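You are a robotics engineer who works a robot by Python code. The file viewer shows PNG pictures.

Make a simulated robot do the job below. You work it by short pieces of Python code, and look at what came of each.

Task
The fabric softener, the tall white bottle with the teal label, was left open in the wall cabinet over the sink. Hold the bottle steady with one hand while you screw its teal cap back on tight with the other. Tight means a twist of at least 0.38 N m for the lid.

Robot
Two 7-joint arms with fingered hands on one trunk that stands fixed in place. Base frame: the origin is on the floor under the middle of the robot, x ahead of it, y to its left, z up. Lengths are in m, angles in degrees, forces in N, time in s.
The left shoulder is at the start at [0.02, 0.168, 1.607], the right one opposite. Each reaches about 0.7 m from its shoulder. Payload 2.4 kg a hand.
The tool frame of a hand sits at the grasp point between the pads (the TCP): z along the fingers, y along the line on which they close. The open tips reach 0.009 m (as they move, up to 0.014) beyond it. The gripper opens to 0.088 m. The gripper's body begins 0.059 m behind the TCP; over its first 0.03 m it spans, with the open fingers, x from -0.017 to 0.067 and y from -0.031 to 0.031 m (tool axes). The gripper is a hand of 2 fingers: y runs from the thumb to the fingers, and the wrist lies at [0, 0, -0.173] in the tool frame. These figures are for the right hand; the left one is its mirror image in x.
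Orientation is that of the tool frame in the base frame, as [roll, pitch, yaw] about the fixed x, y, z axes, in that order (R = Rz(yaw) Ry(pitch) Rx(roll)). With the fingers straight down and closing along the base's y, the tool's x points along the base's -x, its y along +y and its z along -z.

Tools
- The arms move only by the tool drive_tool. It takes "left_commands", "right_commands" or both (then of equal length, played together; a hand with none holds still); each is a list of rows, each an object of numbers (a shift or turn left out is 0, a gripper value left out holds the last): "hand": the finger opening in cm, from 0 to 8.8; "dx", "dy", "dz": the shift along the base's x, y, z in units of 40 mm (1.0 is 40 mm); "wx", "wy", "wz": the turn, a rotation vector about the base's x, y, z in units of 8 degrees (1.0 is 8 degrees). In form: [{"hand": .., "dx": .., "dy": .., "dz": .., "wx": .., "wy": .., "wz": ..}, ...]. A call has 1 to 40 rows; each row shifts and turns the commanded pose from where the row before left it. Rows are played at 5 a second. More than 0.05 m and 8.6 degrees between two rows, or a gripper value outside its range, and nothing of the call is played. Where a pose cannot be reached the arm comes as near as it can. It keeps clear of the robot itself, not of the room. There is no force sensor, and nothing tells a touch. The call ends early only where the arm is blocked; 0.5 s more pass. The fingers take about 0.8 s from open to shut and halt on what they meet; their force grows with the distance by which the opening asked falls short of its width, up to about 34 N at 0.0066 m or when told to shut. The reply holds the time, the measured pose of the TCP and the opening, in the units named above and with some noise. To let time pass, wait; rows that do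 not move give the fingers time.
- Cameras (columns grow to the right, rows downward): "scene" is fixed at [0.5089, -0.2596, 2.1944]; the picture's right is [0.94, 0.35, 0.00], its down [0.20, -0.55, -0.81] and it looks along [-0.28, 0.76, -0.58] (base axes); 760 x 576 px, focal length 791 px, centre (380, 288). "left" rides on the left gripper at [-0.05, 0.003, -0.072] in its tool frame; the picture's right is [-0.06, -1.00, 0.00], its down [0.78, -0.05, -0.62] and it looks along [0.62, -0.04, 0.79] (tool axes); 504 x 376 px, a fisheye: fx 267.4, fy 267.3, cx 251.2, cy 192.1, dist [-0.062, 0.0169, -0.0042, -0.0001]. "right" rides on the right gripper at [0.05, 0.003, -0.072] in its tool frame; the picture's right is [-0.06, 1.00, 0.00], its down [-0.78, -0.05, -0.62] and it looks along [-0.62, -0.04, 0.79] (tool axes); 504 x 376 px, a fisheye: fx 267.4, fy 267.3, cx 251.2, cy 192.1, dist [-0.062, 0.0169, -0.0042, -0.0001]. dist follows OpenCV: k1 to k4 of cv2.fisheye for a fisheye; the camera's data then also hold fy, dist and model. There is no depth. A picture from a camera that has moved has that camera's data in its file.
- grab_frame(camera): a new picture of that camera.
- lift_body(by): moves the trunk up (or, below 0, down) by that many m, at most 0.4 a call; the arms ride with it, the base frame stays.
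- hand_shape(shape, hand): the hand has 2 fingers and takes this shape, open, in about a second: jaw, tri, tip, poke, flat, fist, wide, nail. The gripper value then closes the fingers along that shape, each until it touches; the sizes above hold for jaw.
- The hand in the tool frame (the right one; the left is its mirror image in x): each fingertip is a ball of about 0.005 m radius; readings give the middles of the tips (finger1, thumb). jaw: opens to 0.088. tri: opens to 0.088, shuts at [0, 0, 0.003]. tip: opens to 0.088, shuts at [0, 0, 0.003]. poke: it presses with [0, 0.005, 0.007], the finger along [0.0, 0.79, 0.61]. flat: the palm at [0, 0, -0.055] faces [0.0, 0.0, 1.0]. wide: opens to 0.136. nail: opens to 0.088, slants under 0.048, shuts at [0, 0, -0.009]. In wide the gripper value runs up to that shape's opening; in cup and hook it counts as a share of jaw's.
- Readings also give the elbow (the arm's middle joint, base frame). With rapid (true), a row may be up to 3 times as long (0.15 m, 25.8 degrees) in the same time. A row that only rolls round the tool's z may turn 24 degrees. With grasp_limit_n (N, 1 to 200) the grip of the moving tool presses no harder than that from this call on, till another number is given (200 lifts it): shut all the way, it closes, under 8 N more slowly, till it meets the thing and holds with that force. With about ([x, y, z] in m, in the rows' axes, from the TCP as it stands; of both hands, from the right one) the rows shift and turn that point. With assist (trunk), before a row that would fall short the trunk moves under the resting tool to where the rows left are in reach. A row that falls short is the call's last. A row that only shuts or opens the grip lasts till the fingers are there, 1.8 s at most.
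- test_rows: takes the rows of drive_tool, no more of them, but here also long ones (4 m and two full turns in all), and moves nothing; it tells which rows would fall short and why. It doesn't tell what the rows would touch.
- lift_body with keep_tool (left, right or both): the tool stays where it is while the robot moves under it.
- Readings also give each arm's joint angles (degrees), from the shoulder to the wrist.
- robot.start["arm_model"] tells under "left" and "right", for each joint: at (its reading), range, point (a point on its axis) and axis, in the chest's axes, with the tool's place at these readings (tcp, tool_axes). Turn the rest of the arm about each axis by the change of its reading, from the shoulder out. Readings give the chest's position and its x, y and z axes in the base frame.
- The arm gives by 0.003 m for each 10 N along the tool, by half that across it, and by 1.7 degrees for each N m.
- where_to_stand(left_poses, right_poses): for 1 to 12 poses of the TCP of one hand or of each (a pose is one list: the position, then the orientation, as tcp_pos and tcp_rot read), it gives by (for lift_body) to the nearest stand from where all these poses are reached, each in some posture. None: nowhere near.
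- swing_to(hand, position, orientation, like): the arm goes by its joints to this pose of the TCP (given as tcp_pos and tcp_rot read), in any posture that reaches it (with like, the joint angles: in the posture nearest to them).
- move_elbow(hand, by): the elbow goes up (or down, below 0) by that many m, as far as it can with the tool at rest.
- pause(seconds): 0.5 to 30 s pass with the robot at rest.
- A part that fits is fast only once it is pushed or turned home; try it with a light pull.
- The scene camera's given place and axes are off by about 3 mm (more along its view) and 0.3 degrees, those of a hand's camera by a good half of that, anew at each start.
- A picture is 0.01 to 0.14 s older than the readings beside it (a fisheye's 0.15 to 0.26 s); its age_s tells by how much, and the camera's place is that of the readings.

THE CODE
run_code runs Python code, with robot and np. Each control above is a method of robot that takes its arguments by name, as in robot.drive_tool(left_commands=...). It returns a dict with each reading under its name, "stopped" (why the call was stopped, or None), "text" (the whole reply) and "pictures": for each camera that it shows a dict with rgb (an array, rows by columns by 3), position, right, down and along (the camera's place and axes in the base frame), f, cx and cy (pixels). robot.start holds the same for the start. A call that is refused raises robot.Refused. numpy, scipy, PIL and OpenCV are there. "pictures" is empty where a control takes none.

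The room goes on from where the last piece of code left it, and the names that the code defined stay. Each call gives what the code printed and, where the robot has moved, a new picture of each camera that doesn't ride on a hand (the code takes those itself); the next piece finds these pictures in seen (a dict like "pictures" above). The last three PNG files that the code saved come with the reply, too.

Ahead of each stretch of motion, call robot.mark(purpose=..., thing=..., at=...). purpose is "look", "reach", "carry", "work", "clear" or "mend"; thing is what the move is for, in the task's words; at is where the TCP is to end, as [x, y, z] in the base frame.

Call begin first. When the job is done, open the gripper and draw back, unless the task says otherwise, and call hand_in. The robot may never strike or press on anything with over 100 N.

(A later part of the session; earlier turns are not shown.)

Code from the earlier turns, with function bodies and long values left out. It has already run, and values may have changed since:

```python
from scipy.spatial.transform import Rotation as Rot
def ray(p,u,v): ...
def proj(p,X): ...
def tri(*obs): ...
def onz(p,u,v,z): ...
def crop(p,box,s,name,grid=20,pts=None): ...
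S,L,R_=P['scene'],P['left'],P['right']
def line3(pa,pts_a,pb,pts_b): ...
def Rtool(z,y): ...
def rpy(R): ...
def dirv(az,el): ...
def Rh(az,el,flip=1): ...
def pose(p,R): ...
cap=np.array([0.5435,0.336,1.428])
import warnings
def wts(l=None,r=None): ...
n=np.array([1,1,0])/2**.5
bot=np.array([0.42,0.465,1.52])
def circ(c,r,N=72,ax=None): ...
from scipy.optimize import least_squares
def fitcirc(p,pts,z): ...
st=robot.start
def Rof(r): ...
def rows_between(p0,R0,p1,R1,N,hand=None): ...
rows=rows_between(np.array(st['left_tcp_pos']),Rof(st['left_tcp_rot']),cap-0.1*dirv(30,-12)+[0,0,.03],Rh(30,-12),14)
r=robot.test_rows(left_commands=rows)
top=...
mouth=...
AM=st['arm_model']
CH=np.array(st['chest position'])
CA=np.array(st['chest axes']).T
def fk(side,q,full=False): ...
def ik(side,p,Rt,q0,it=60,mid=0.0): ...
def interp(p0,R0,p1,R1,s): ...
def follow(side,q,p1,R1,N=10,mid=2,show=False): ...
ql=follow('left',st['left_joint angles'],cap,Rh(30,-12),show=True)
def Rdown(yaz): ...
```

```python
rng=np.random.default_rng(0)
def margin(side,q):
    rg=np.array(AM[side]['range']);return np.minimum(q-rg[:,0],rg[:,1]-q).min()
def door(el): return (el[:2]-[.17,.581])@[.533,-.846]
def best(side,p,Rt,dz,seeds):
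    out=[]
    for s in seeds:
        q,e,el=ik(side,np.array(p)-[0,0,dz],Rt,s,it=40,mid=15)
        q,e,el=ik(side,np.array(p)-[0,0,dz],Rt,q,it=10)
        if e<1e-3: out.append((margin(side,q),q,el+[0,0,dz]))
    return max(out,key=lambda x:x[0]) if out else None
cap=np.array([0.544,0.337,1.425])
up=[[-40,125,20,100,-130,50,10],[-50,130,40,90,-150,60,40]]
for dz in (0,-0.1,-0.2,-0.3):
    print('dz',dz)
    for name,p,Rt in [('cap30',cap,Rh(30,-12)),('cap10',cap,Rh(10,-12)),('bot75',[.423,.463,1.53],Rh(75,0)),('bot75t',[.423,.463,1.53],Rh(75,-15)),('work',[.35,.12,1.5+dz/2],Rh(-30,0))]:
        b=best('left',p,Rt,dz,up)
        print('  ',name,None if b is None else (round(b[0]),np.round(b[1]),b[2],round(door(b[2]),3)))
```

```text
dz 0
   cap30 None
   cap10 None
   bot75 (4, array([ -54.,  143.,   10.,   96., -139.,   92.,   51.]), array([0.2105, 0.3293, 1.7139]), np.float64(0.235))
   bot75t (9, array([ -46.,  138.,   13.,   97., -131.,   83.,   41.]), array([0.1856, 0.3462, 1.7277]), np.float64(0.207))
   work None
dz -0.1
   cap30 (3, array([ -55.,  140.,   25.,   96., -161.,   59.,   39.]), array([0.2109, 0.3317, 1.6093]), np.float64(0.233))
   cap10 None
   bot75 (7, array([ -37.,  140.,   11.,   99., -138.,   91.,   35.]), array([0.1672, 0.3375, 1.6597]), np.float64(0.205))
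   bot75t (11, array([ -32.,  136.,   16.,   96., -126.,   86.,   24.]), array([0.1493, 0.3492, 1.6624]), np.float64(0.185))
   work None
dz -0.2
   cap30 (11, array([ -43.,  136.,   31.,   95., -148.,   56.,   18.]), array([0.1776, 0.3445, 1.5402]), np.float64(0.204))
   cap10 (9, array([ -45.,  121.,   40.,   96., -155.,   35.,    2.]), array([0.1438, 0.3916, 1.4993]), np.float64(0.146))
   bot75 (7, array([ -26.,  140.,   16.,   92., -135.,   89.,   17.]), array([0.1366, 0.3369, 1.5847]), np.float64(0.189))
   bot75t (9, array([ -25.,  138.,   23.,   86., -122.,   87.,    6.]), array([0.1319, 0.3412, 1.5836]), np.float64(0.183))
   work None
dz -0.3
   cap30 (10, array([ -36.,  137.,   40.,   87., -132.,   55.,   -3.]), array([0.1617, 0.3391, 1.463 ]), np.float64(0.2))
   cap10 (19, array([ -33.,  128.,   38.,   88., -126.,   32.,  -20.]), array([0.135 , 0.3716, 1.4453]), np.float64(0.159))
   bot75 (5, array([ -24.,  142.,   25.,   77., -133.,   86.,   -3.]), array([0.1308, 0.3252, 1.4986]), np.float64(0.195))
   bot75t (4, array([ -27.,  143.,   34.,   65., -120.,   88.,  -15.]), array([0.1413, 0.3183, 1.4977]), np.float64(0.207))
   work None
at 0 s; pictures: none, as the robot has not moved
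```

```python
def route(p0,R0,wps):
    rows=[]
    for p,Rr,N in wps:
        rows+=rows_between(np.array(p0),R0,np.array(p),Rr,N);p0,R0=p,Rr
    return rows
pl0,Rl0=np.array(st['left_tcp_pos']),Rof(st['left_tcp_rot'])
pr0,Rr0=np.array(st['right_tcp_pos']),Rof(st['right_tcp_rot'])
for az in (10,20,30,45):
    wp=[(cap-0.1*dirv(az,-12)+[0,0,.03],Rh(az,-12),1),(cap,Rh(az,-12),1),([.42,.15,1.55],Rh(-10,-12),1),(np.array([.423,.463,1.53])-.12*dirv(75,0),Rh(75,0),1),([.423,.463,1.53],Rh(75,0),1),([.35,.15,1.5],Rh(-30,0),1)]
    print(az,robot.test_rows(left_commands=route(pl0,Rl0,wp))['text'])
```

```text
10 left hand would fall short: row 1, 2, 3, 4, 6 (row 1: joint 5 at its end (1 is at the shoulder); short by 0.044 m and 10.0 degrees; another posture of the arm reaches the last pose; with assist the robot looks for a place from which the rows are in reach)
left fingertips at the last pose, as now bent (base frame): [[0.374, 0.189, 1.5], [0.325, 0.103, 1.5]]
20 left hand would fall short: row 1, 2, 3, 4, 6 (row 1: joint 5 at its end (1 is at the shoulder); short by 0.046 m and 10.0 degrees; another posture of the arm reaches the last pose; with assist the robot looks for a place from which the rows are in reach)
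left fingertips at the last pose, as now bent (base frame): [[0.374, 0.189, 1.5], [0.325, 0.103, 1.5]]
30 left hand would fall short: row 2, 3, 4, 6 (row 2: joint 2, 5 at its end (1 is at the shoulder); short by 0.087 m and 1.0 degrees; another posture of the arm reaches the last pose; with assist the robot looks for a place from which the rows are in reach)
left fingertips at the last pose, as now bent (base frame): [[0.374, 0.189, 1.5], [0.325, 0.103, 1.5]]
45 left hand would fall short: row 2, 3, 4, 6 (row 2: joint 1, 2 at its end (1 is at the shoulder); short by 0.111 m and 0.0 degrees; another posture of the arm reaches the last pose; with assist the robot looks for a place from which the rows are in reach)
left fingertips at the last pose, as now bent (base frame): [[0.374, 0.189, 1.5], [0.325, 0.103, 1.5]]
at 0 s; pictures: scene
```

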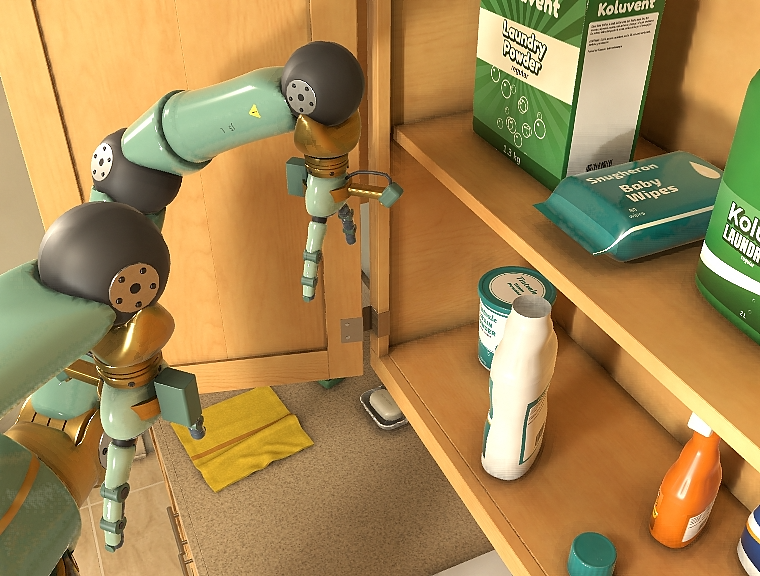

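```python
def avgpic(c,N=6):
    ps=[robot.grab_frame(camera=c)['pictures'][c] for _ in range(N)]
    p=dict(ps[0]);p['rgb']=np.mean([q['rgb'].astype(float) for q in ps],0).round().astype(np.uint8)
    for k in ('position','right','down','along'):p[k]=np.mean([q[k] for q in ps],0)
    return p
S=avgpic('scene');L=avgpic('left');R_=avgpic('right')
crop(S,(0,0,240,280),4,'a.png',pts=np.r_[proj(S,[st['left_elbow']])])
crop(L,(90,70,250,376),4,'b.png')
for z in (1.65,1.55,1.45,1.35,1.25,1.15):
    lo,hi=0.6,1.0
    for _ in range(7):
        m=(lo+hi)/2; b=wts(l=[pose([m,0.168,z],Rh(0,0))])
        if b is None: hi=m
        else: lo=m;bb=b
    print(z,round(lo,3),bb)
```

```text
1.65 0.688 0.0
1.55 0.688 -0.1
1.45 0.688 -0.2
1.35 0.691 -0.3
1.25 0.7 -0.4
1.15 0.709 -0.5
at 0 s; pictures: scene, a.png, b.png
```

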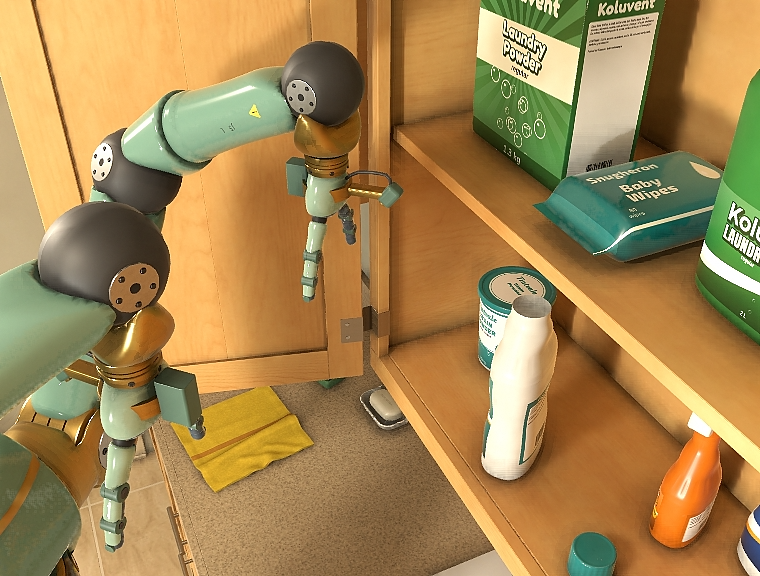

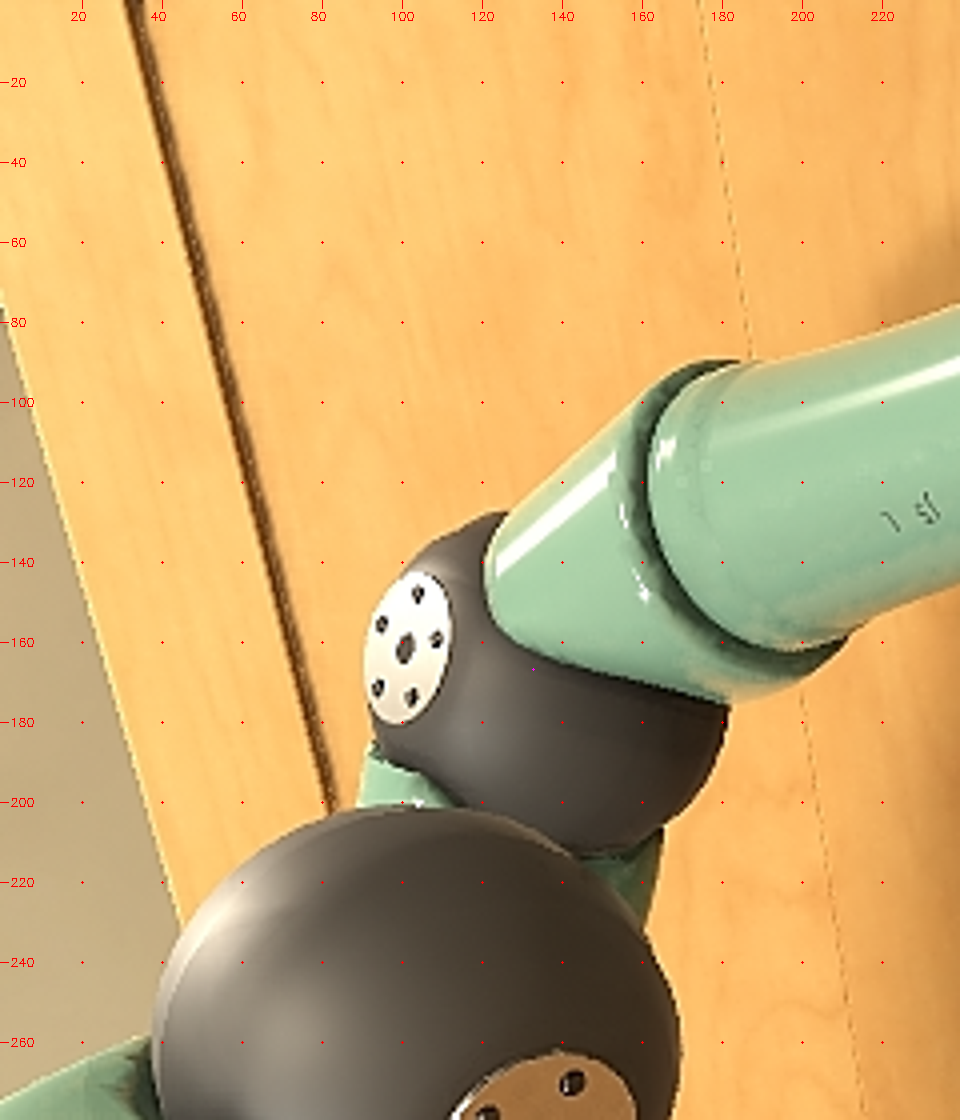

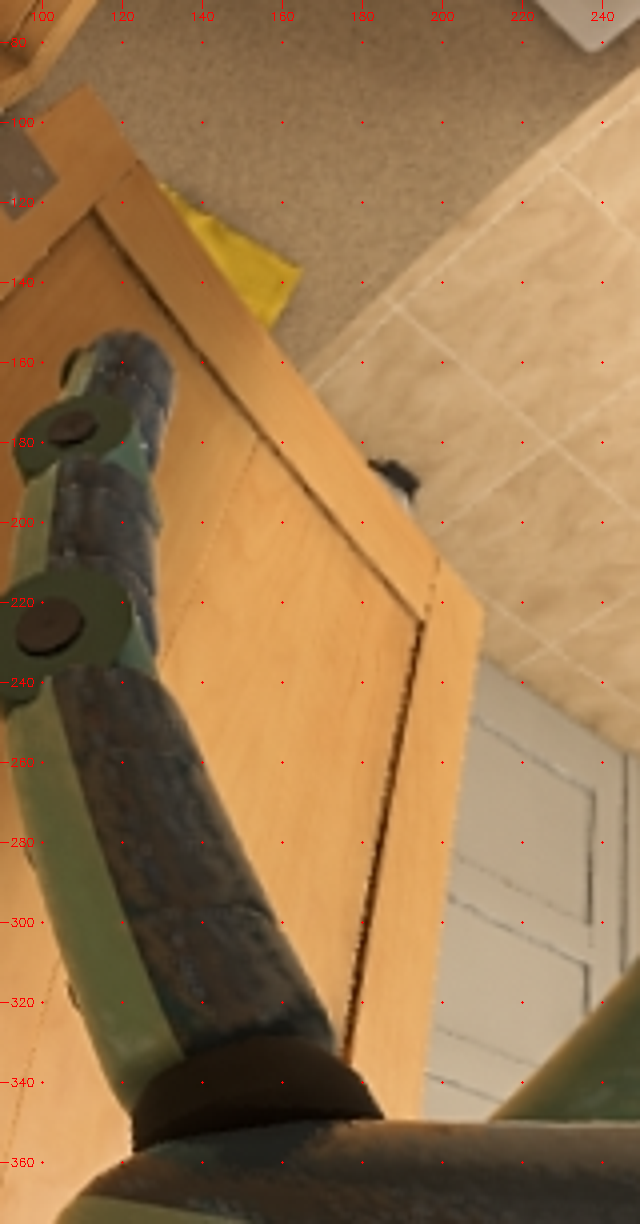

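```python
def vert(*obs):
    A=np.zeros((2,2));b=np.zeros(2)
    for p,u,v in obs:
        o,d=ray(p,u,v);d=d[:2]/np.linalg.norm(d[:2]);M=np.eye(2)-np.outer(d,d);A+=M;b+=M@o[:2]
    return np.linalg.solve(A,b)
e1=vert((S,0,78),(S,22,155),(S,44.5,231),(L,210,224),(L,203,280),(L,195,347))
e2=vert((S,30.5,0),(S,56,100),(S,80.5,202),(L,195.5,226),(L,185.7,280),(L,177.5,335))
e3=vert((S,174,0),(S,187,88),(S,215,276),(L,154.5,179),(L,130,237))
print(e1,e2,e3,[round(door(e),4) for e in (e1,e2,e3)])
for q in [(210.5,222),(111,91)]:
    o,d=ray(L,*q);print(q,o+d*(np.linalg.norm(e1-o[:2])/np.linalg.norm(d[:2])),onz(L,*q,1.378))
# elbow ball
D=np.array([ray(S,*q)[1] for q in [(123,127.5),(107,135),(92,180),(150,213),(170,203),(181.5,178)]])
c=np.linalg.lstsq(D,np.ones(len(D)),rcond=None)[0];ang=np.arccos(1/np.linalg.norm(c));c/=np.linalg.norm(c)
dist=(np.array(st['left_elbow'])-S['position'])@c;print('elbow ball',S['position']+c*dist,dist*np.sin(ang),st['left_elbow'])
dn=[[30,10,0,90,0,0,0],[40,10,-20,80,30,20,-30],[40,10,20,80,-30,20,30],[30,20,-30,100,90,30,-90],[30,20,-30,100,-90,30,90]]
for name,p,Rt in [('pre',cap-0.1*dirv(25,-12)+[0,0,.03],Rh(25,-12)),('cap25',cap,Rh(25,-12)),('bot75',[.423,.463,1.53],Rh(75,0)),('work',[.35,.12,1.5],Rh(-30,0))]:
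    print(name)
    for s in dn:
        b=best('left',p,Rt,0,[s])
        print('  ',None if b is None else (round(b[0]),np.round(b[1]),b[2],round(door(b[2]),3)))
```

```text
[-0.1645  0.3757] [-0.1195  0.4007] [0.0033 0.4759] [np.float64(-0.0047), np.float64(-0.0018), np.float64(0.0001)]
(210.5, 222) [-0.1644  0.3764  1.3898] [-0.1763  0.3782  1.378 ]
(111, 91) [0.0953 0.7298 1.1168] [0.1686 0.5798 1.378 ]
elbow ball [0.0363 0.3216 1.8279] 0.04372196643295713 [0.0326, 0.3211, 1.8319]
pre
   (23, array([ 14.,   5.,   9., 121., -16., -60., 104.]), array([0.1104, 0.1969, 1.3518]), np.float64(0.293))
   (23, array([ 14.,   2.,  11., 121., -16., -59., 101.]), array([0.1126, 0.1851, 1.3515]), np.float64(0.304))
   (23, array([ 14.,   5.,   9., 121., -16., -60., 104.]), array([0.1101, 0.1986, 1.3519]), np.float64(0.292))
   (0, array([ 13.,  18.,   1., 121., 164.,  64., -61.]), array([0.1025, 0.254 , 1.3621]), np.float64(0.241))
   (23, array([ 14.,   7.,   8., 121., -16., -60., 106.]), array([0.1092, 0.2037, 1.3522]), np.float64(0.287))
cap25
   (21, array([ 29.,  -2.,  23.,  89., -13., -37.,  89.]), array([0.1726, 0.1693, 1.3817]), np.float64(0.35))
   (5, array([ 40., -18.,  47.,  89.,  -3., -33.,  52.]), array([0.2041, 0.1031, 1.4178]), np.float64(0.422))
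   (25, array([ 27.,   2.,  19.,  89., -15., -38.,  96.]), array([0.1674, 0.1849, 1.3789]), np.float64(0.334))
   (2, array([ 25.,  24.,  -6.,  89., 162.,  45., -47.]), array([0.149 , 0.2774, 1.3936]), np.float64(0.246))
   (28, array([ 26.,   5.,  14.,  89., -16., -39., 103.]), array([0.1628, 0.2007, 1.3776]), np.float64(0.318))
bot75
   None
   (26, array([ 34.,   3.,  24.,  96., 108.,  56., -48.]), array([0.1908, 0.1948, 1.3969]), np.float64(0.338))
   None
   (29, array([ 33.,   6.,  21.,  96., 111.,  60., -47.]), array([0.1856, 0.208 , 1.3949]), np.float64(0.324))
   None
work
   None
   None
   None
   None
   None
at 0 s; pictures: none, as the robot has not moved
```

```python
q0=np.array(st['left_joint angles'])
HP=np.array([[0,.055,.009],[0,-.055,.009],[-.075,0,-.072],[.05,0,-.11],[0,0,0]])
def evalswing(q1,show=False,q0=q0):
    p0=fk('left',q0)[0];p1=fk('left',q1)[0];mx=0;dv=0;dm=1;zm=9;Ls=0;pp=p0;rr=9;ang=0;Rp=fk('left',q0)[1]
    for s in np.linspace(0,1,21):
        q=q0+(q1-q0)*s;p,Rt,pts,ax=fk('left',q,True)
        H=p+HP@Rt.T;nn=max((H@n).max(),pts[5]@n+.035);mx=max(mx,nn)
        u=np.clip((p-p0)@(p1-p0)/np.sum((p1-p0)**2),0,1);dv=max(dv,np.linalg.norm(p-p0-u*(p1-p0)))
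        dm=min(dm,door(pts[3]));zm=min(zm,p[2]);Ls+=np.linalg.norm(p-pp);pp=p
        ang+=Rot.from_matrix(Rt@Rp.T).magnitude();Rp=Rt
        if show and round(s*20)%2==0:print(np.round(q),p,Rt[:,2].round(2),'el',pts[3],round(door(pts[3]),4),'n',round(nn,3))
    return mx,dv,dm,min(p0[2],p1[2])-zm,Ls,ang,p1,Rp
pre=cap-0.1*dirv(25,-12)+[0,0,.03];Rpre=Rh(25,-12);qpre=np.array([14,7,8,121,-16,-60,106.])
def cost(q1):
    mx,dv,dm,sk,Ls,ang,p1,R1=evalswing(q1)
    return Ls+np.linalg.norm(pre-p1)+0.1*(ang+Rot.from_matrix(Rpre@R1.T).magnitude())+20*max(0,mx-.515)+20*max(0,dv-.13)+60*max(0,.056-dm)+20*max(0,sk-.02)+0.0003*np.abs(q1-qpre).sum()
from scipy.optimize import minimize
import time;T=time.time()
res=minimize(cost,np.array([0,50,5,136,-60,30,40.]),method='Powell',bounds=[(-20,40),(5,55),(-40,60),(100,138),(-140,100),(-100,110),(-100,150)],options=dict(maxfev=500))
print(time.time()-T,res.x,res.fun);print(evalswing(res.x,True))
```

```text
3.7147464752197266 [ -9.4179  40.5482  31.0587 130.2677 -16.0002  21.829   83.7996] 1.2889022579126799
[  3. 144.  21.  78. -36. 115. -80.] [0.2489 0.3009 1.7846] [ 0.  0. -1.] el [0.0327 0.3206 1.8311] 0.1471 n 0.442
[  2. 133.  22.  83. -34. 106. -64.] [0.2743 0.3021 1.7446] [ 0.07 -0.21 -0.98] el [0.0385 0.3579 1.8003] 0.1186 n 0.478
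[  1. 123.  23.  88. -32.  97. -48.] [0.2946 0.2935 1.7106] [ 0.14 -0.42 -0.9 ] el [0.043  0.3892 1.7631] 0.0946 n 0.501
[ -1. 113.  24.  93. -30.  87. -31.] [0.3097 0.2788 1.6849] [ 0.19 -0.62 -0.76] el [0.0458 0.4135 1.721 ] 0.0756 n 0.509
[ -2. 102.  25.  99. -28.  78. -15.] [0.3202 0.2622 1.6686] [ 0.25 -0.78 -0.58] el [0.0467 0.43   1.6751] 0.062 n 0.512
[ -3.  92.  26. 104. -26.  69.   2.] [0.3267 0.2472 1.6611] [ 0.3  -0.89 -0.35] el [0.0454 0.4382 1.6271] 0.0544 n 0.513
[ -4.  82.  27. 109. -24.  59.  18.] [0.3298 0.2372 1.6606] [ 0.35 -0.93 -0.11] el [0.042  0.4378 1.5784] 0.0529 n 0.506
[ -6.  71.  28. 114. -22.  50.  35.] [0.3301 0.2341 1.6644] [ 0.41 -0.9   0.14] el [0.0365 0.4289 1.5308] 0.0575 n 0.494
[ -7.  61.  29. 120. -20.  41.  51.] [0.3278 0.2387 1.6695] [ 0.47 -0.8   0.36] el [0.0292 0.4118 1.4857] 0.0681 n 0.477
[ -8.  51.  30. 125. -18.  31.  67.] [0.3232 0.2505 1.6727] [ 0.53 -0.65  0.55] el [0.0204 0.3869 1.4447] 0.0845 n 0.457
[ -9.  41.  31. 130. -16.  22.  84.] [0.3161 0.268  1.6716] [ 0.58 -0.45  0.68] el [0.0107 0.355  1.409 ] 0.1063 n 0.451
(np.float64(0.5133624968266718), np.float64(0.03738350274295997), np.float64(0.05288225419591514), np.float64(0.011470949915559858), np.float64(0.22040757564246363), 3.9876892196677662, array([0.3161, 0.268 , 1.6716]), array([[ 0.551 , -0.5992,  0.5808],
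       [ 0.8311,  0.3312, -0.4468],
       [ 0.0754,  0.7289,  0.6805]]))
at 0 s; pictures: none, as the robot has not moved
```

```python
for az,el,back,up_ in [(25,-12,.10,.03),(15,-12,.11,.05)]:
    p=cap-back*dirv(az,el)+[0,0,up_]
    for seed in ([14,7,8,121,-16,-60,106.],[12,25,-8,121,-25,-65,130.],[15,40,-20,121,-35,-75,150.]):
        q1,e,elb=ik('left',p,Rh(az,el),seed)
        print(az,np.round(q1,1),round(e,5),np.round(evalswing(q1)[:6],4))
q1,e,elb=ik('left',pre,Rpre,[12,25,-8,121,-25,-65,130.]);evalswing(q1,True);
```

```text
25 [ 13.6   6.9   8.2 121.4 -16.1 -60.5 106.1] 1e-05 [0.6226 0.1169 0.0537 0.     0.4689 6.115 ]
25 [ 12.9  26.9  -4.6 121.4 -16.  -66.5 129.1] 1e-05 [0.6188 0.1137 0.0538 0.     0.4581 6.1515]
25 [ 16.5  42.4 -16.9 121.4 -14.1 -70.9 146.6] 0.0 [0.6196 0.1149 0.0535 0.     0.4566 6.1925]
15 [ 11.2  17.1  13.5 126.4   5.3 -63.1 100.5] 0.0 [0.6082 0.1184 0.0533 0.     0.4726 6.0802]
15 [  8.   37.7   2.6 126.4   3.1 -61.4 125.6] 4e-05 [ 0.5919  0.1074  0.054  -0.      0.4386  6.0688]
15 [  9.4  55.3  -9.  126.4   0.6 -60.8 147.2] 0.0 [0.5901 0.1013 0.054  0.     0.4207 6.0932]
[  3. 144.  21.  78. -36. 115. -80.] [0.2489 0.3009 1.7846] [ 0.  0. -1.] el [0.0327 0.3206 1.8311] 0.1471 n 0.442
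[  4. 132.  18.  82. -34.  97. -59.] [0.2963 0.3141 1.7473] [ 0.24 -0.26 -0.94] el [0.0319 0.3635 1.7952] 0.1104 n 0.501
[  5. 120.  16.  86. -32.  79. -38.] [0.3405 0.3182 1.721 ] [ 0.45 -0.48 -0.75] el [0.033  0.398  1.7512] 0.0818 n 0.543
[  6. 109.  13.  91. -30.  61. -18.] [0.3794 0.3206 1.7046] [ 0.62 -0.62 -0.48] el [0.0363 0.4226 1.7011] 0.0627 n 0.562
[  7.  97.  11.  95. -28.  43.   3.] [0.4117 0.3265 1.6931] [ 0.76 -0.63 -0.18] el [0.0416 0.4362 1.6473] 0.0541 n 0.568
[  8.  85.   8. 100. -26.  24.  24.] [0.4368 0.3374 1.6796] [ 0.85 -0.52  0.1 ] el [0.049  0.4382 1.5921] 0.0563 n 0.603
[  9.  74.   5. 104. -24.   6.  45.] [0.455  0.3504 1.6576] [ 0.91 -0.31  0.28] el [0.0581 0.4286 1.5379] 0.0693 n 0.619
[ 10.  62.   3. 108. -22. -12.  66.] [0.4664 0.3593 1.6236] [ 0.94 -0.05  0.34] el [0.0685 0.4077 1.4871] 0.0925 n 0.614
[ 11.  50.   0. 113. -20. -30.  87.] [0.4709 0.3567 1.5781] [0.95 0.19 0.26] el [0.0795 0.3765 1.4421] 0.1248 n 0.593
[ 12.  39.  -2. 117. -18. -48. 108.] [0.4678 0.3364 1.5261] [0.93 0.36 0.06] el [0.0904 0.3363 1.4047] 0.1646 n 0.594
[ 13.  27.  -5. 121. -16. -67. 129.] [0.4553 0.2957 1.4758] [ 0.89  0.41 -0.21] el [0.1005 0.2888 1.3765] 0.2102 n 0.558
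at 0 s; pictures: none, as the robot has not moved
```

```python
def onplane(p,u,v,X0,nn):
    o,d=ray(p,u,v);return o+d*((X0-o)@nn)/(d@nn)
crop(S,(60,320,240,560),5,'a.png',pts=proj(S,pr0+np.array([[x,0,z] for x in np.arange(-.06,.061,.01) for z in np.arange(-.15,.011,.01)])@Rr0.T))
crop(S,(270,120,420,310),6,'b.png',pts=proj(S,pl0+np.array([[x,0,z] for x in np.arange(-.08,.061,.01) for z in np.arange(-.15,.011,.01)])@Rl0.T))
for y in (0,-.012,-.02):
    print('R y',y,[((onplane(S,u,v,pr0+Rr0[:,1]*y,Rr0[:,1])-pr0)@Rr0).round(3) for u,v in [(155,380),(187,391),(192,426),(162,415)]])
    print('L y',y,[((onplane(S,u,v,pl0+Rl0[:,1]*y,Rl0[:,1])-pl0)@Rl0).round(3) for u,v in [(286.5,163),(288,194),(403,191),(394,182),(389,207),(379,198)]])
```

```text
R y 0 [array([-0.013,  0.   , -0.09 ]), array([-0.034,  0.   , -0.088]), array([-0.033,  0.   , -0.058]), array([-0.012, -0.   , -0.06 ])]
L y 0 [array([ 0.04 ,  0.   , -0.092]), array([ 0.041, -0.   , -0.061]), array([-0.069, -0.   , -0.085]), array([-0.061, -0.   , -0.092]), array([-0.056, -0.   , -0.067]), array([-0.047, -0.   , -0.074])]
R y -0.012 [array([-0.023, -0.012, -0.103]), array([-0.044, -0.012, -0.102]), array([-0.043, -0.012, -0.073]), array([-0.023, -0.012, -0.075])]
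L y -0.012 [array([ 0.033, -0.012, -0.099]), array([ 0.034, -0.012, -0.069]), array([-0.073, -0.012, -0.092]), array([-0.065, -0.012, -0.099]), array([-0.061, -0.012, -0.074]), array([-0.052, -0.012, -0.081])]
R y -0.02 [array([-0.03 , -0.02 , -0.113]), array([-0.05 , -0.02 , -0.111]), array([-0.049, -0.02 , -0.083]), array([-0.03 , -0.02 , -0.085])]
L y -0.02 [array([ 0.029, -0.02 , -0.104]), array([ 0.03 , -0.02 , -0.074]), array([-0.075, -0.02 , -0.096]), array([-0.068, -0.02 , -0.103]), array([-0.063, -0.02 , -0.079]), array([-0.055, -0.02 , -0.086])]
at 0 s; pictures: a.png, b.png
```

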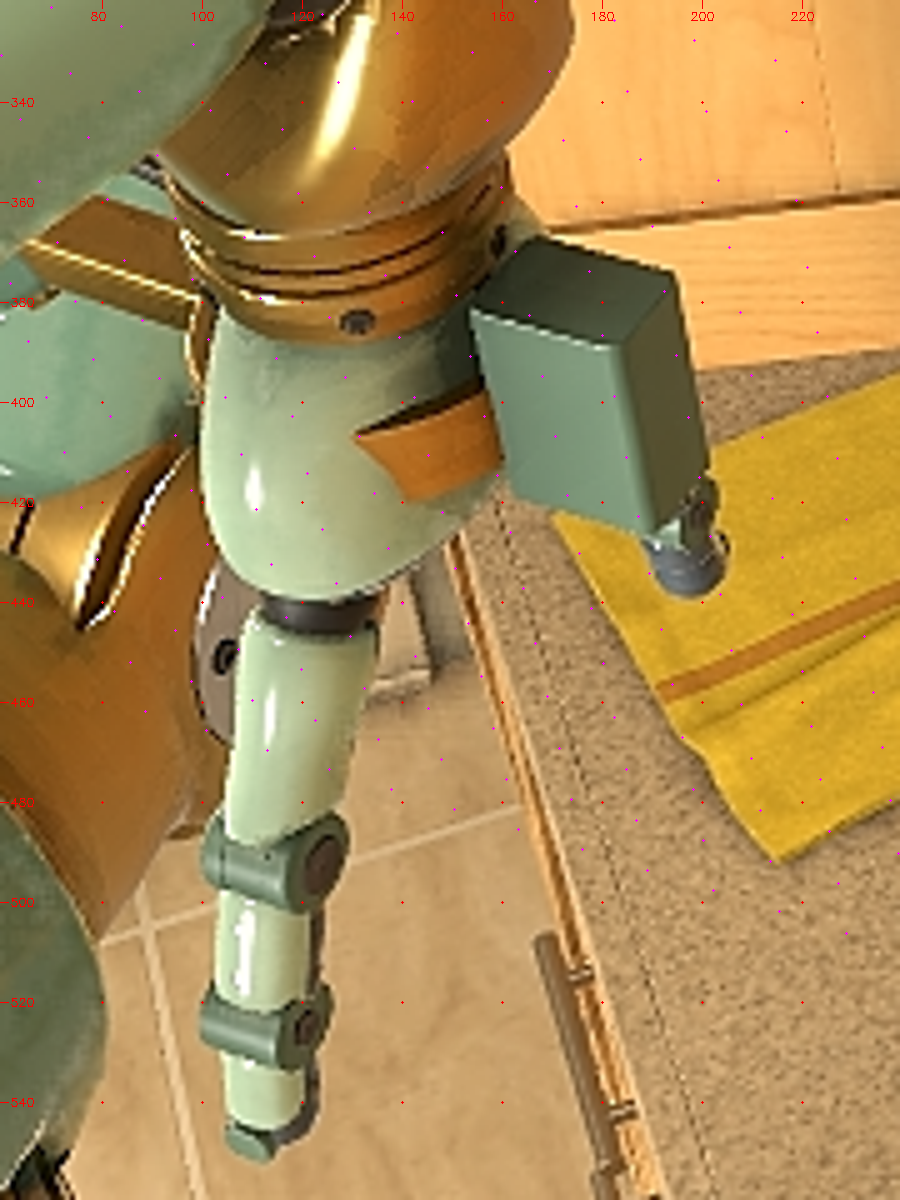

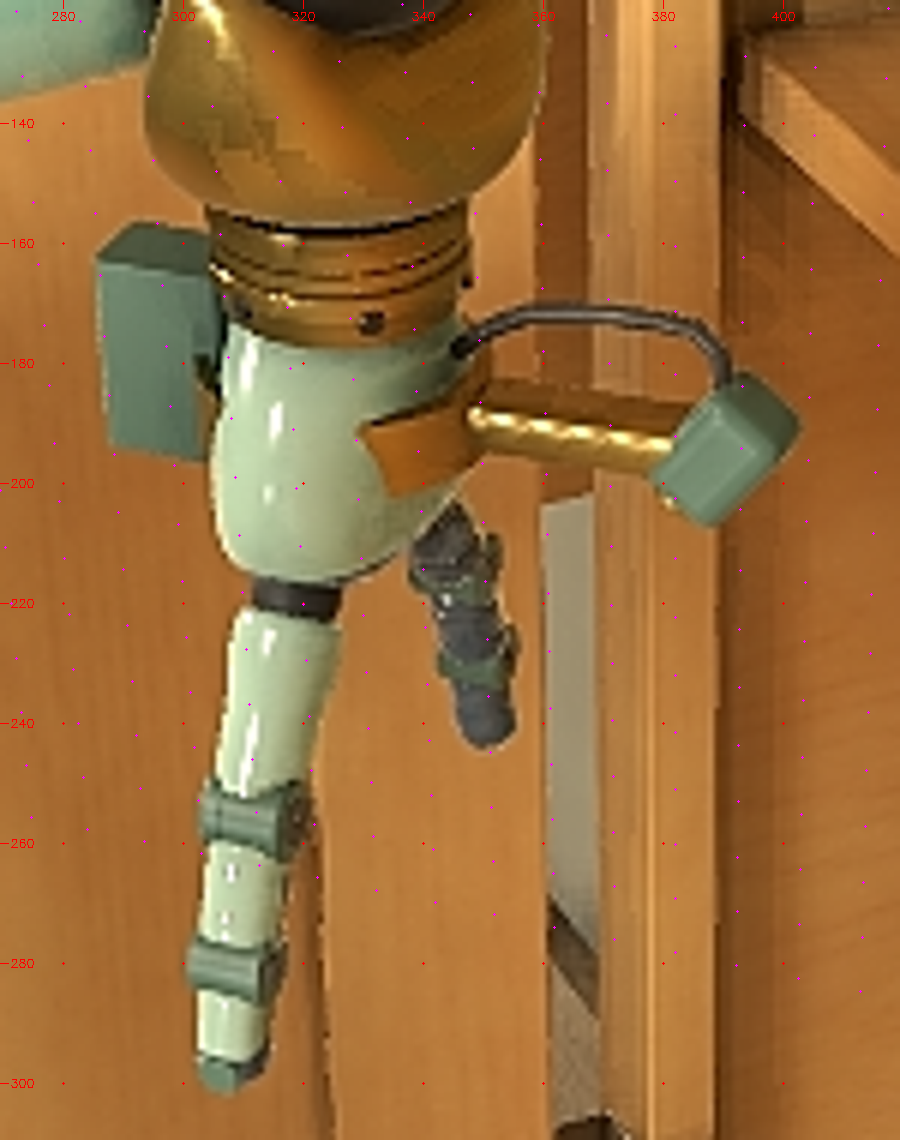

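```python
AZC,ELC=35,-16
pre=cap-0.07*dirv(AZC,ELC)+[0,0,.01];Rpre=Rh(AZC,ELC)
def cost(q1):
    mx,dv,dm,sk,Ls,ang,p1,R1=evalswing(q1)
    return Ls+np.linalg.norm(pre-p1)+0.1*(ang+Rot.from_matrix(Rpre@R1.T).magnitude())+10*max(0,mx-.535)+20*max(0,dv-.13)+80*max(0,.0555-dm)+20*max(0,sk-.02)+0.0002*np.abs(q1-qpre).sum()
out=[]
for x0 in ([0,45,-10,136,30,-25,100.],[5,30,-20,136,0,-20,100.],[-5,50,10,136,40,-30,70.]):
    res=minimize(cost,np.array(x0),method='L-BFGS-B',bounds=[(-20,40),(5,55),(-60,60),(100,137),(-140,120),(-100,-15),(-100,150)],options=dict(maxfun=600,eps=0.05))
    print(res.x.round(1),res.fun,np.round(evalswing(res.x)[:6],4));out.append((res.fun,res.x))
qs=min(out,key=lambda x:x[0])[1];evalswing(qs,True);
follow('left',qs,pre,Rpre,show=True,mid=0);
```

```text
[  1.5  42.    5.7 125.6  18.7 -23.5  97.1] 1.2085323780666148 [0.5349 0.0556 0.0545 0.     0.3416 5.402 ]
[ -1.9  39.9   4.8 127.7  -6.  -24.1  98.2] 1.1555193646839323 [0.535  0.0423 0.0546 0.     0.323  5.1375]
[  0.3  41.4   4.4 124.8  18.4 -18.8  68.9] 1.1914578940083607 [0.5349 0.05   0.0545 0.     0.3394 4.966 ]
[  3. 144.  21.  78. -36. 115. -80.] [0.2489 0.3009 1.7846] [ 0.  0. -1.] el [0.0327 0.3206 1.8311] 0.1471 n 0.442
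[  3. 133.  19.  83. -33. 101. -63.] [0.2859 0.3056 1.7425] [ 0.14 -0.24 -0.96] el [0.0364 0.3589 1.7995] 0.1167 n 0.489
[  2. 123.  17.  88. -30.  87. -45.] [0.3186 0.2999 1.7079] [ 0.26 -0.48 -0.84] el [0.0398 0.3908 1.7613] 0.0915 n 0.522
[  2. 113.  16.  93. -27.  73. -27.] [0.3467 0.289  1.6823] [ 0.38 -0.66 -0.65] el [0.0427 0.4152 1.7179] 0.0724 n 0.535
[  1. 102.  14.  98. -24.  59.  -9.] [0.3704 0.2782 1.6647] [ 0.48 -0.78 -0.41] el [0.0448 0.4313 1.6707] 0.06 n 0.529
[  1.  92.  13. 103. -21.  46.   9.] [0.39   0.271  1.6521] [ 0.58 -0.8  -0.15] el [0.0461 0.4385 1.6214] 0.0546 n 0.529
[  0.  81.  11. 108. -18.  32.  27.] [0.4057 0.2687 1.6402] [ 0.68 -0.73  0.08] el [0.0466 0.4366 1.5715] 0.0564 n 0.531
[ -0.  71.  10. 113. -15.  18.  45.] [0.4175 0.2704 1.6252] [ 0.77 -0.59  0.25] el [0.0461 0.4257 1.5229] 0.0654 n 0.531
[ -1.  61.   8. 118. -12.   4.  62.] [0.4251 0.2728 1.6042] [ 0.85 -0.4   0.33] el [0.0448 0.4061 1.477 ] 0.0812 n 0.517
[ -1.  50.   6. 123.  -9. -10.  80.] [0.428  0.2721 1.5766] [ 0.92 -0.21  0.32] el [0.0428 0.3785 1.4355] 0.1035 n 0.505
[ -2.  40.   5. 128.  -6. -24.  98.] [0.4255 0.2641 1.5441] [ 0.97 -0.06  0.23] el [0.0402 0.3438 1.3998] 0.1314 n 0.521
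   left [  0.  35.   4. 127.  -8. -29.  99.] 0.0 [0.0476 0.3248 1.3858] door 0.152
   left [  2.  30.   3. 126. -10. -33.  99.] 0.0 [0.0558 0.3048 1.3741] door 0.173
   left [  4.  25.   3. 125. -12. -37. 100.] 0.0 [0.065  0.2843 1.3648] door 0.195
   left [  6.  20.   3. 124. -15. -41. 101.] 0.0 [0.0748 0.2638 1.358 ] door 0.218
   left [  9.  16.   3. 122. -18. -45. 102.] 0.0 [0.0854 0.2439 1.3537] door 0.24
   left [ 11.  12.   4. 120. -21. -48. 103.] 0.0 [0.0965 0.2249 1.3519] door 0.262
   left [ 13.   8.   5. 117. -24. -51. 105.] 0.0 [0.1081 0.2073 1.3524] door 0.283
   left [ 16.   4.   6. 115. -27. -54. 107.] 0.0 [0.1202 0.1914 1.3549] door 0.303
   left [ 19.   1.   7. 111. -30. -57. 109.] 0.0 [0.1326 0.1776 1.3594] door 0.321
   left [ 22.  -1.   8. 108. -33. -60. 111.] 0.0 [0.1453 0.1658 1.3654] door 0.338
at 0 s; pictures: none, as the robot has not moved
```

```python
qs=np.array([-0.5,38,3,128,-6,-29,99.]);ev=evalswing(qs);print(np.round(ev[:6],4),ev[6],ev[7][:,2])
ps,Rs=fk('left',qs)
def show(r):
    for s in ('left','right'):
        print(s,r[s+'_tcp_pos'],r[s+'_tcp_rot'],'w',r[s+'_grip_width'],'q',r[s+'_joint angles'],'el',r[s+'_elbow'])
    print('t',r['t'],'stopped',r['stopped'],'chest',r['chest position'])
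assert ev[0]<0.542 and ev[2]>0.054
robot.mark(purpose='reach',thing='teal cap',at=[float(x) for x in cap])
r=robot.swing_to(hand='left',position=[float(x) for x in ps],orientation=[float(x) for x in rpy(Rs)],like=[float(x) for x in qs])
print(r['text'])
L1=avgpic('left',4);S1=avgpic('scene',4)
crop(L1,(0,0,504,376),3,'a.png',pts=proj(L1,np.r_[circ([.544,.337,1.44],.024),circ([.544,.337,1.405],.024)]))
```

```text
[0.5396 0.0475 0.0544 0.     0.3368 5.2324] [0.4297 0.2606 1.5341] [ 0.9836 -0.0167  0.1796]
Traceback (most recent call last):
  File "code17", line 10, in <module>
    r=robot.swing_to(hand='left',position=[float(x) for x in ps],orientation=[float(x) for x in rpy(Rs)],like=[float(x) for x in qs])
Refused: it found no way there; nothing moved
at 0 s; pictures: scene
```

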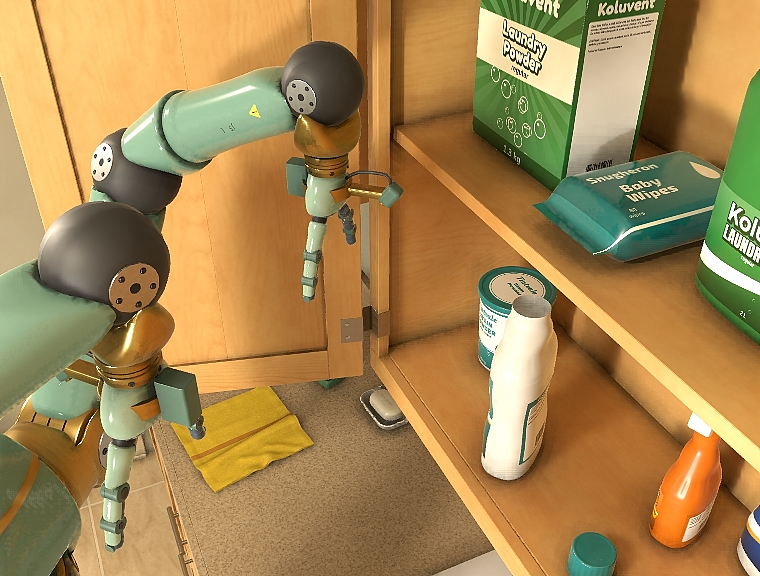

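```python
def cost(q1,nmax):
    mx,dv,dm,sk,Ls,ang,p1,R1=evalswing(q1)
    return Ls+np.linalg.norm(pre-p1)+0.1*(ang+Rot.from_matrix(Rpre@R1.T).magnitude())+20*max(0,mx-nmax)+20*max(0,dv-.13)+80*max(0,.0565-dm)+20*max(0,sk-.02)+0.0002*np.abs(q1-qpre).sum()
cands=[]
for nmax in (.52,.505):
    res=minimize(cost,np.array([-2,45,-5,132,0,-10,90.]),args=(nmax,),method='L-BFGS-B',bounds=[(-20,40),(5,60),(-60,60),(100,135),(-140,120),(-100,30),(-100,150)],options=dict(maxfun=700,eps=0.05))
    ev=evalswing(res.x);print(res.x.round(1),np.round(ev[:6],4),ev[6],ev[7][:,2]);cands.append(res.x)
r=None
for qs in cands:
    ps,Rs=fk('left',qs);ev=evalswing(qs)
    if ev[2]<0.054 or ev[0]>0.535: continue
    try:
        r=robot.swing_to(hand='left',position=[float(x) for x in ps],orientation=[float(x) for x in rpy(Rs)],like=[float(x) for x in qs]);print(r['text']);break
    except robot.Refused as e: print('refused',e)
```

```text
[  1.4  49.8   5.7 130.7  -0.9 -12.4  89.6] [0.52   0.02   0.0544 0.     0.2561 4.7207] [0.4045 0.2292 1.6158] [ 0.8663 -0.3027  0.3973]
[  4.1  55.4  12.5 134.2   3.3  -9.6  90.1] [0.505  0.0228 0.0539 0.     0.2088 4.5665] [0.3746 0.2277 1.6859] [ 0.7713 -0.3708  0.5174]
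refused it found no way there; nothing moved
at 0 s; pictures: scene
```

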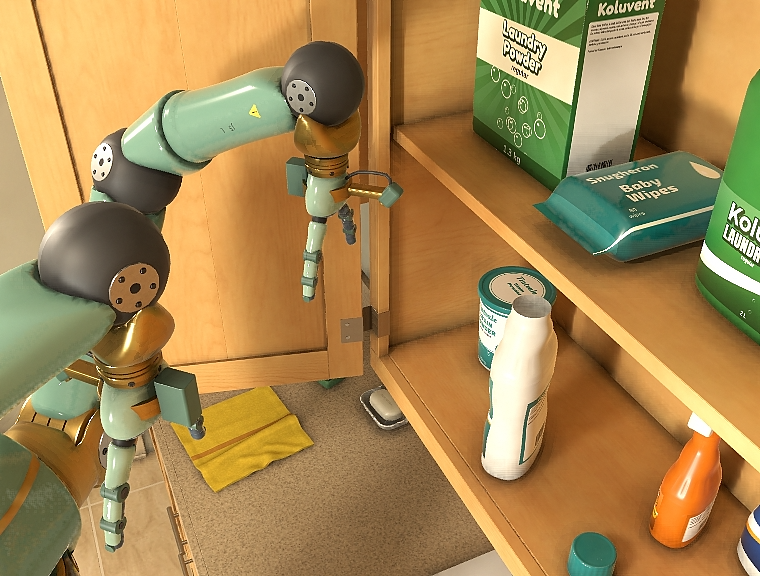

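```python
print('cloth',tri((S,217,491),(L,164.5,136.5)))
print('sink corner',tri((L,237.5,82.5),(R_,341,-3)))
bot=np.array([.423,.463,1.50])
for az in (25,35,45): print('cap',az,wts(l=[pose(cap,Rh(az,-16)),pose(cap-0.07*dirv(az,-16),Rh(az,-16))]))
for az in (65,75,85): print('bot',az,wts(l=[pose(bot,Rh(az,0)),pose(bot-0.1*dirv(az,0),Rh(az,0))]))
for W in ([.32,.15,1.60],[.34,.13,1.60],[.34,.16,1.58]):
    W=np.array(W)
    print(W,[wts(l=[pose(W-[0,0,.17],Rh(az,0))],r=[pose(W,Rdown(0)),pose(W+[0,0,.03],Rdown(120))]) for az in (-20,-35,-50,-65)],[wts(l=[pose(W,Rh(az,-16))]) for az in (-20,-35,-50,-65)],proj(S,W))
for dz in (0,-.05,-.1):
    print(dz)
    for name,p,Rt in [('pre',pre,Rpre),('cap',cap,Rpre),('prebot',bot-0.1*dirv(75,0),Rh(75,0)),('bot75',bot,Rh(75,0)),('work',[.34,.15,1.43],Rh(-35,0)),('hand',[.38,.12,1.55],Rh(-35,-16))]:
        b=best('left',p,Rt,dz,[[14,20,0,121,-30,-60,120.],[0,30,-10,130,30,-50,70.]])
        print('  ',name,None if b is None else (round(b[0]),np.round(b[1]),b[2],round(door(b[2]),3)))
```

```text
cloth (array([-0.1718,  0.626 ,  0.9168]), [0.0002, 0.0002])
sink corner (array([0.0961, 0.3259, 0.9987]), [0.0192, 0.0192])
cap 25 0.0
cap 35 0.0
cap 45 -0.1
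bot 65 0.0
bot 75 0.0
bot 85 0.0
[0.32 0.15 1.6 ] [0.0, 0.0, 0.0, 0.0] [-0.2, -0.1, 0.0, 0.0] [[340.487 531.845]]
[0.34 0.13 1.6 ] [0.0, 0.0, 0.0, 0.0] [-0.1, -0.1, 0.0, 0.0] [[352.8562 556.3767]]
[0.34 0.16 1.58] [0.0, 0.0, 0.0, 0.0] [-0.2, -0.1, 0.0, 0.0] [[365.4591 543.3675]]
0
   pre (26, array([ 21.,   3.,   5., 108., -32., -62., 116.]), array([0.1432, 0.1835, 1.3648]), np.float64(0.322))
   cap (25, array([ 30.,   2.,  13.,  86., -33., -47., 116.]), array([0.1786, 0.1857, 1.3866]), np.float64(0.339))
   prebot (24, array([ 21.,   1.,   5., 108., -77., -74., 139.]), array([0.1423, 0.1774, 1.364 ]), np.float64(0.327))
   bot75 (27, array([ 30.,   4.,  23.,  94., -73., -56., 139.]), array([0.1764, 0.1987, 1.3864]), np.float64(0.327))
   work (12, array([-22.,  48.,  -5., 132.,  67.,  -6.,  65.]), array([-0.0226,  0.3686,  1.4275]), np.float64(0.077))
   hand (4, array([ 20.,  37.,  -4., 140.,  50., -68., 101.]), array([0.1199, 0.3282, 1.4107]), np.float64(0.187))
-0.05
   pre (27, array([ 28.,   4.,   5., 111., -29., -71., 111.]), array([0.1697, 0.1881, 1.3306]), np.float64(0.332))
   cap (28, array([ 34.,   5.,  10.,  91., -29., -56., 112.]), array([0.1938, 0.1956, 1.3495]), np.float64(0.339))
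   prebot (24, array([ 28.,   1.,   5., 111., -75., -76., 129.]), array([0.1692, 0.1776, 1.3296]), np.float64(0.341))
   bot75 (28, array([ 36.,   5.,  22.,  97., -69., -59., 129.]), array([0.1966, 0.2036, 1.3531]), np.float64(0.334))
   work (5, array([-18.,  36.,   8., 139.,  64., -27.,  69.]), array([-0.0225,  0.3305,  1.3423]), np.float64(0.109))
   hand (5, array([ 34.,  43.,  -7., 139.,  56., -72., 110.]), array([0.1547, 0.349 , 1.4047]), np.float64(0.188))
-0.1
   pre (27, array([ 36.,   4.,   5., 113., -28., -78., 105.]), array([0.1995, 0.1879, 1.3036]), np.float64(0.348))
   cap (29, array([ 40.,   6.,   9.,  94., -26., -64., 108.]), array([0.2134, 0.2021, 1.3188]), np.float64(0.344))
   prebot (24, array([ 36.,   1.,   6., 113., -74., -78., 120.]), array([0.199 , 0.1775, 1.3024]), np.float64(0.357))
   bot75 (30, array([ 42.,   7.,  21.,  99., -66., -63., 120.]), array([0.2189, 0.2095, 1.3262]), np.float64(0.34))
   work None
   hand (8, array([ 50.,  48., -13., 136.,  62., -74., 117.]), array([0.1792, 0.3642, 1.4061]), np.float64(0.188))
at 0 s; pictures: scene
```

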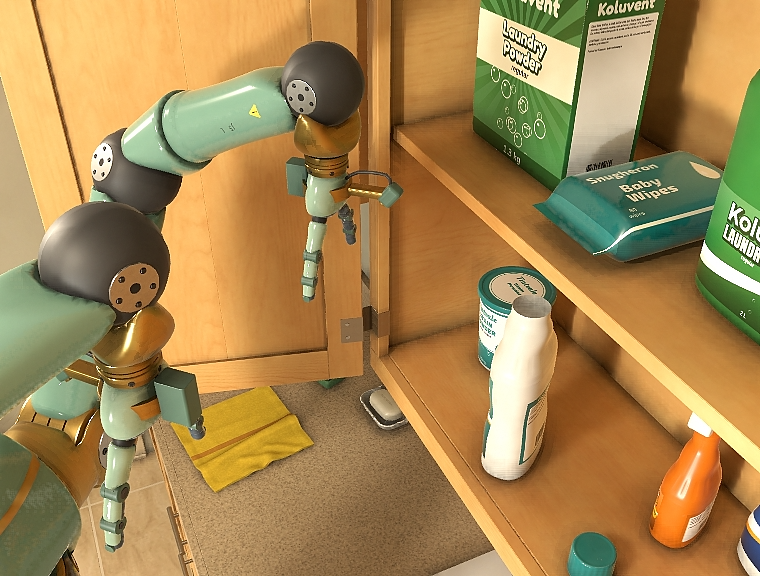

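```python
qs=np.array([-0.5,38,3,128,-6,-29,99.])
qa=q0+(qs-q0)*0.17
def swing(hand,q,dz=0):
    p,Rt=fk(hand,q)
    try:
        r=robot.swing_to(hand=hand,position=[float(x) for x in p+[0,0,dz]],orientation=[float(x) for x in rpy(Rt)],like=[float(x) for x in q]);show(r);return r
    except robot.Refused as e: print('refused',e)
r=swing('left',qa)
if r is not None:
    r2=swing('left',qs)
```

```text
left [0.3126, 0.3029, 1.7165] [-151.2, 0.6, -151.1] w 0.0881 q [3.7, 126.1, 16.6, 87.1, -30.6, 90.2, -49.9] el [0.037, 0.3823, 1.7758]
right [0.2471, 0.0215, 1.7845] [179.9, -0.1, -179.9] w 0.0879 q [157.0, 8.3, -105.7, 70.3, -25.9, 108.9, 153.9] el [0.1334, -0.181, 1.8527]
t 1.2 stopped None chest [0.0026, 0.0028, 1.6061]
refused it found no way there; nothing moved
at 1 s; pictures: scene
```

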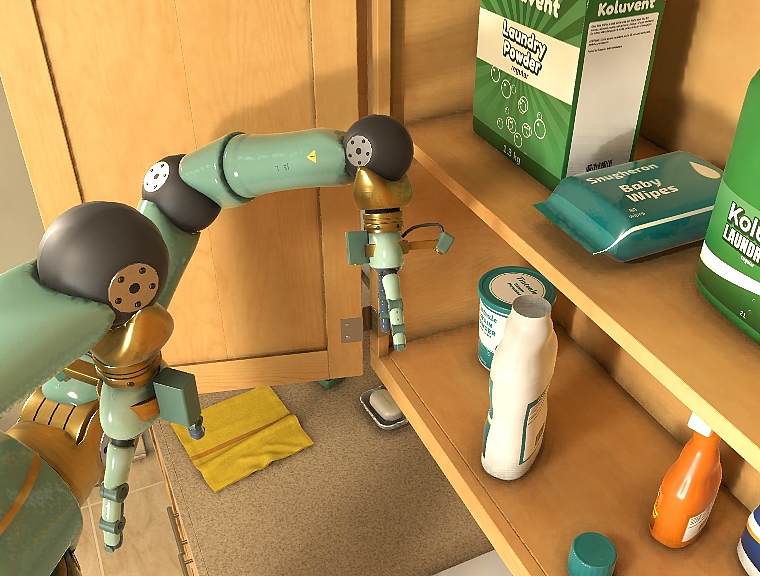

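```python
La=avgpic('left',3)
robot.mark(purpose='reach',thing='teal cap',at=[float(x) for x in cap])
r=robot.lift_body(by=-0.37);show(r);print(r['text'])
```

```text
left [0.3135, 0.3055, 1.3468] [-151.3, 0.5, -151.1] w 0.0881 q [6.7, 121.8, 21.0, 88.6, -34.6, 93.1, -45.8] el [0.0425, 0.3901, 1.3869]
right [0.2473, 0.0215, 1.4142] [-180.0, -0.1, -179.9] w 0.0879 q [153.6, 9.7, -94.3, 71.8, -32.0, 112.0, 161.9] el [0.1631, -0.1858, 1.4733]
t 6.9 stopped None chest [0.0128, 0.0011, 1.2354]
t: 6.9
left_tcp_pos: [0.3135, 0.3055, 1.3468]
left_tcp_rot: [-151.3, 0.5, -151.1]
left_grip_width: 0.0881
left_shape: jaw
left_fingertips: [[0.0006, 0.0486, 0.0036], [-0.0005, -0.0495, 0.0033]]
left_joint angles: [6.7, 121.8, 21.0, 88.6, -34.6, 93.1, -45.8]
left_elbow: [0.0425, 0.3901, 1.3869]
right_tcp_pos: [0.2473, 0.0215, 1.4142]
right_tcp_rot: [-180.0, -0.1, -179.9]
right_grip_width: 0.0879
right_shape: jaw
right_fingertips: [[-0.0002, 0.0488, 0.0042], [-0.0001, -0.0485, 0.0031]]
right_joint angles: [153.6, 9.7, -94.3, 71.8, -32.0, 112.0, 161.9]
right_elbow: [0.1631, -0.1858, 1.4733]
trunk travel left (down, up): [-0.465, 0.385]
chest position: [0.0128, 0.0011, 1.2354]
chest axes: [[0.9991, -0.0001, -0.0418], [0.0, 1.0, -0.0015], [0.0418, 0.0015, 0.9991]]
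at 7 s; pictures: scene
```

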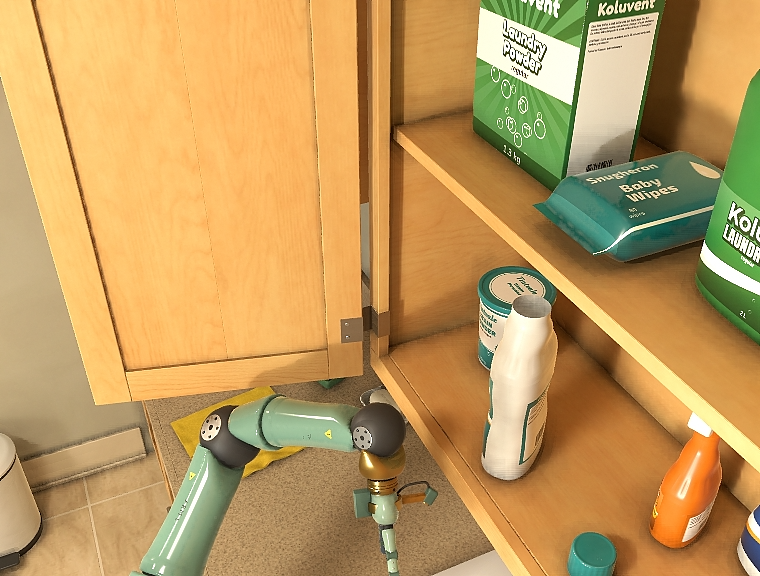

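```python
def setchest(r):
    global CH,CA
    CH=np.array(r['chest position']);CA=np.array(r['chest axes']).T
setchest(r)
qn=np.array(r['left_joint angles'])
tgt=np.array([.41,.26,1.50-0.37]);Rt=Rh(10,-8)
qe,e,elb=ik('left',tgt,Rt,[4,38,0,128,-8,-50,110.]);print(qe,e,elb,door(elb))
ev=evalswing(qe,True,q0=qn);print(np.round(ev[:6],4))
print('n of hand at end',((tgt+HP@Rt.T)@n).round(3))
```

```text
[  1.9858  29.1794   4.4392 138.8406  -0.6046 -60.4333 119.789 ] 4.705873307920401e-08 [0.0561 0.3007 0.9998] 0.17644171125273347
[  7. 122.  21.  89. -35.  93. -46.] [0.3098 0.3014 1.3464] [ 0.24 -0.41 -0.88] el [0.0439 0.3916 1.3874] 0.093 n 0.513
[  6. 113.  19.  94. -31.  78. -29.] [0.342  0.2848 1.3257] [ 0.37 -0.62 -0.69] el [0.0481 0.4133 1.3486] 0.0769 n 0.53
[  6. 103.  18.  99. -28.  62. -13.] [0.3688 0.2699 1.3152] [ 0.48 -0.76 -0.45] el [0.0518 0.4282 1.3067] 0.0662 n 0.529
[  5.  94.  16. 104. -24.  47.   4.] [0.3906 0.2614 1.3109] [ 0.58 -0.8  -0.18] el [0.0549 0.4362 1.2629] 0.0612 n 0.523
[  5.  85.  14. 109. -21.  32.  20.] [0.4081 0.2613 1.3073] [ 0.67 -0.74  0.08] el [0.0573 0.4369 1.2183] 0.0619 n 0.528
[  4.  75.  13. 114. -18.  16.  37.] [0.4217 0.2686 1.2989] [ 0.76 -0.59  0.27] el [0.0589 0.4303 1.1741] 0.0683 n 0.54
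[  4.  66.  11. 119. -14.   1.  54.] [0.4312 0.2796 1.2816] [ 0.84 -0.39  0.37] el [0.0597 0.4166 1.1316] 0.0803 n 0.541
[  3.  57.   9. 124. -11. -14.  70.] [0.4358 0.2889 1.2535] [ 0.91 -0.17  0.37] el [0.0598 0.3961 1.0919] 0.0977 n 0.529
[  3.  48.   8. 129.  -7. -30.  87.] [0.4346 0.291  1.216 ] [0.96 0.01 0.26] el [0.0591 0.3695 1.0561] 0.1199 n 0.531
[  2.  38.   6. 134.  -4. -45. 103.] [0.4263 0.282  1.173 ] [0.99 0.13 0.08] el [0.0578 0.3374 1.0251] 0.1463 n 0.536
[  2.  29.   4. 139.  -1. -60. 120.] [0.41 0.26 1.13] [ 0.98  0.17 -0.14] el [0.0561 0.3007 0.9998] 0.1764 n 0.513
[0.5423 0.0839 0.0608 0.     0.3202 5.2178]
n of hand at end [0.513 0.45  0.424 0.379 0.474]
at 7 s; pictures: none, as the robot has not moved
```

```python
qe=np.array([2,38,3,130,-4,-38,104.])
ev=evalswing(qe,q0=qn);print(np.round(ev[:6],4),ev[6],ev[7][:,2],((ev[6]+HP@ev[7].T)@n).round(3))
r=swing('left',qe)
```

```text
[0.5433 0.061  0.061  0.     0.2768 4.6783] [0.4376 0.2664 1.1523] [0.9952 0.0526 0.082 ] [0.536 0.473 0.418 0.434 0.498]
left [0.4369, 0.2661, 1.1519] [79.9, 62.3, 84.2] w 0.0881 q [14.9, 72.1, -28.3, 130.9, -28.6, -50.4, 156.0] el [0.0736, 0.4204, 1.1474]
right [0.2471, 0.0216, 1.4141] [-180.0, -0.1, -179.9] w 0.0879 q [153.6, 9.7, -94.3, 71.8, -31.9, 112.0, 162.0] el [0.1631, -0.1858, 1.4733]
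t 11.2 stopped None chest [0.013, 0.0009, 1.2352]
at 11 s; pictures: scene
```

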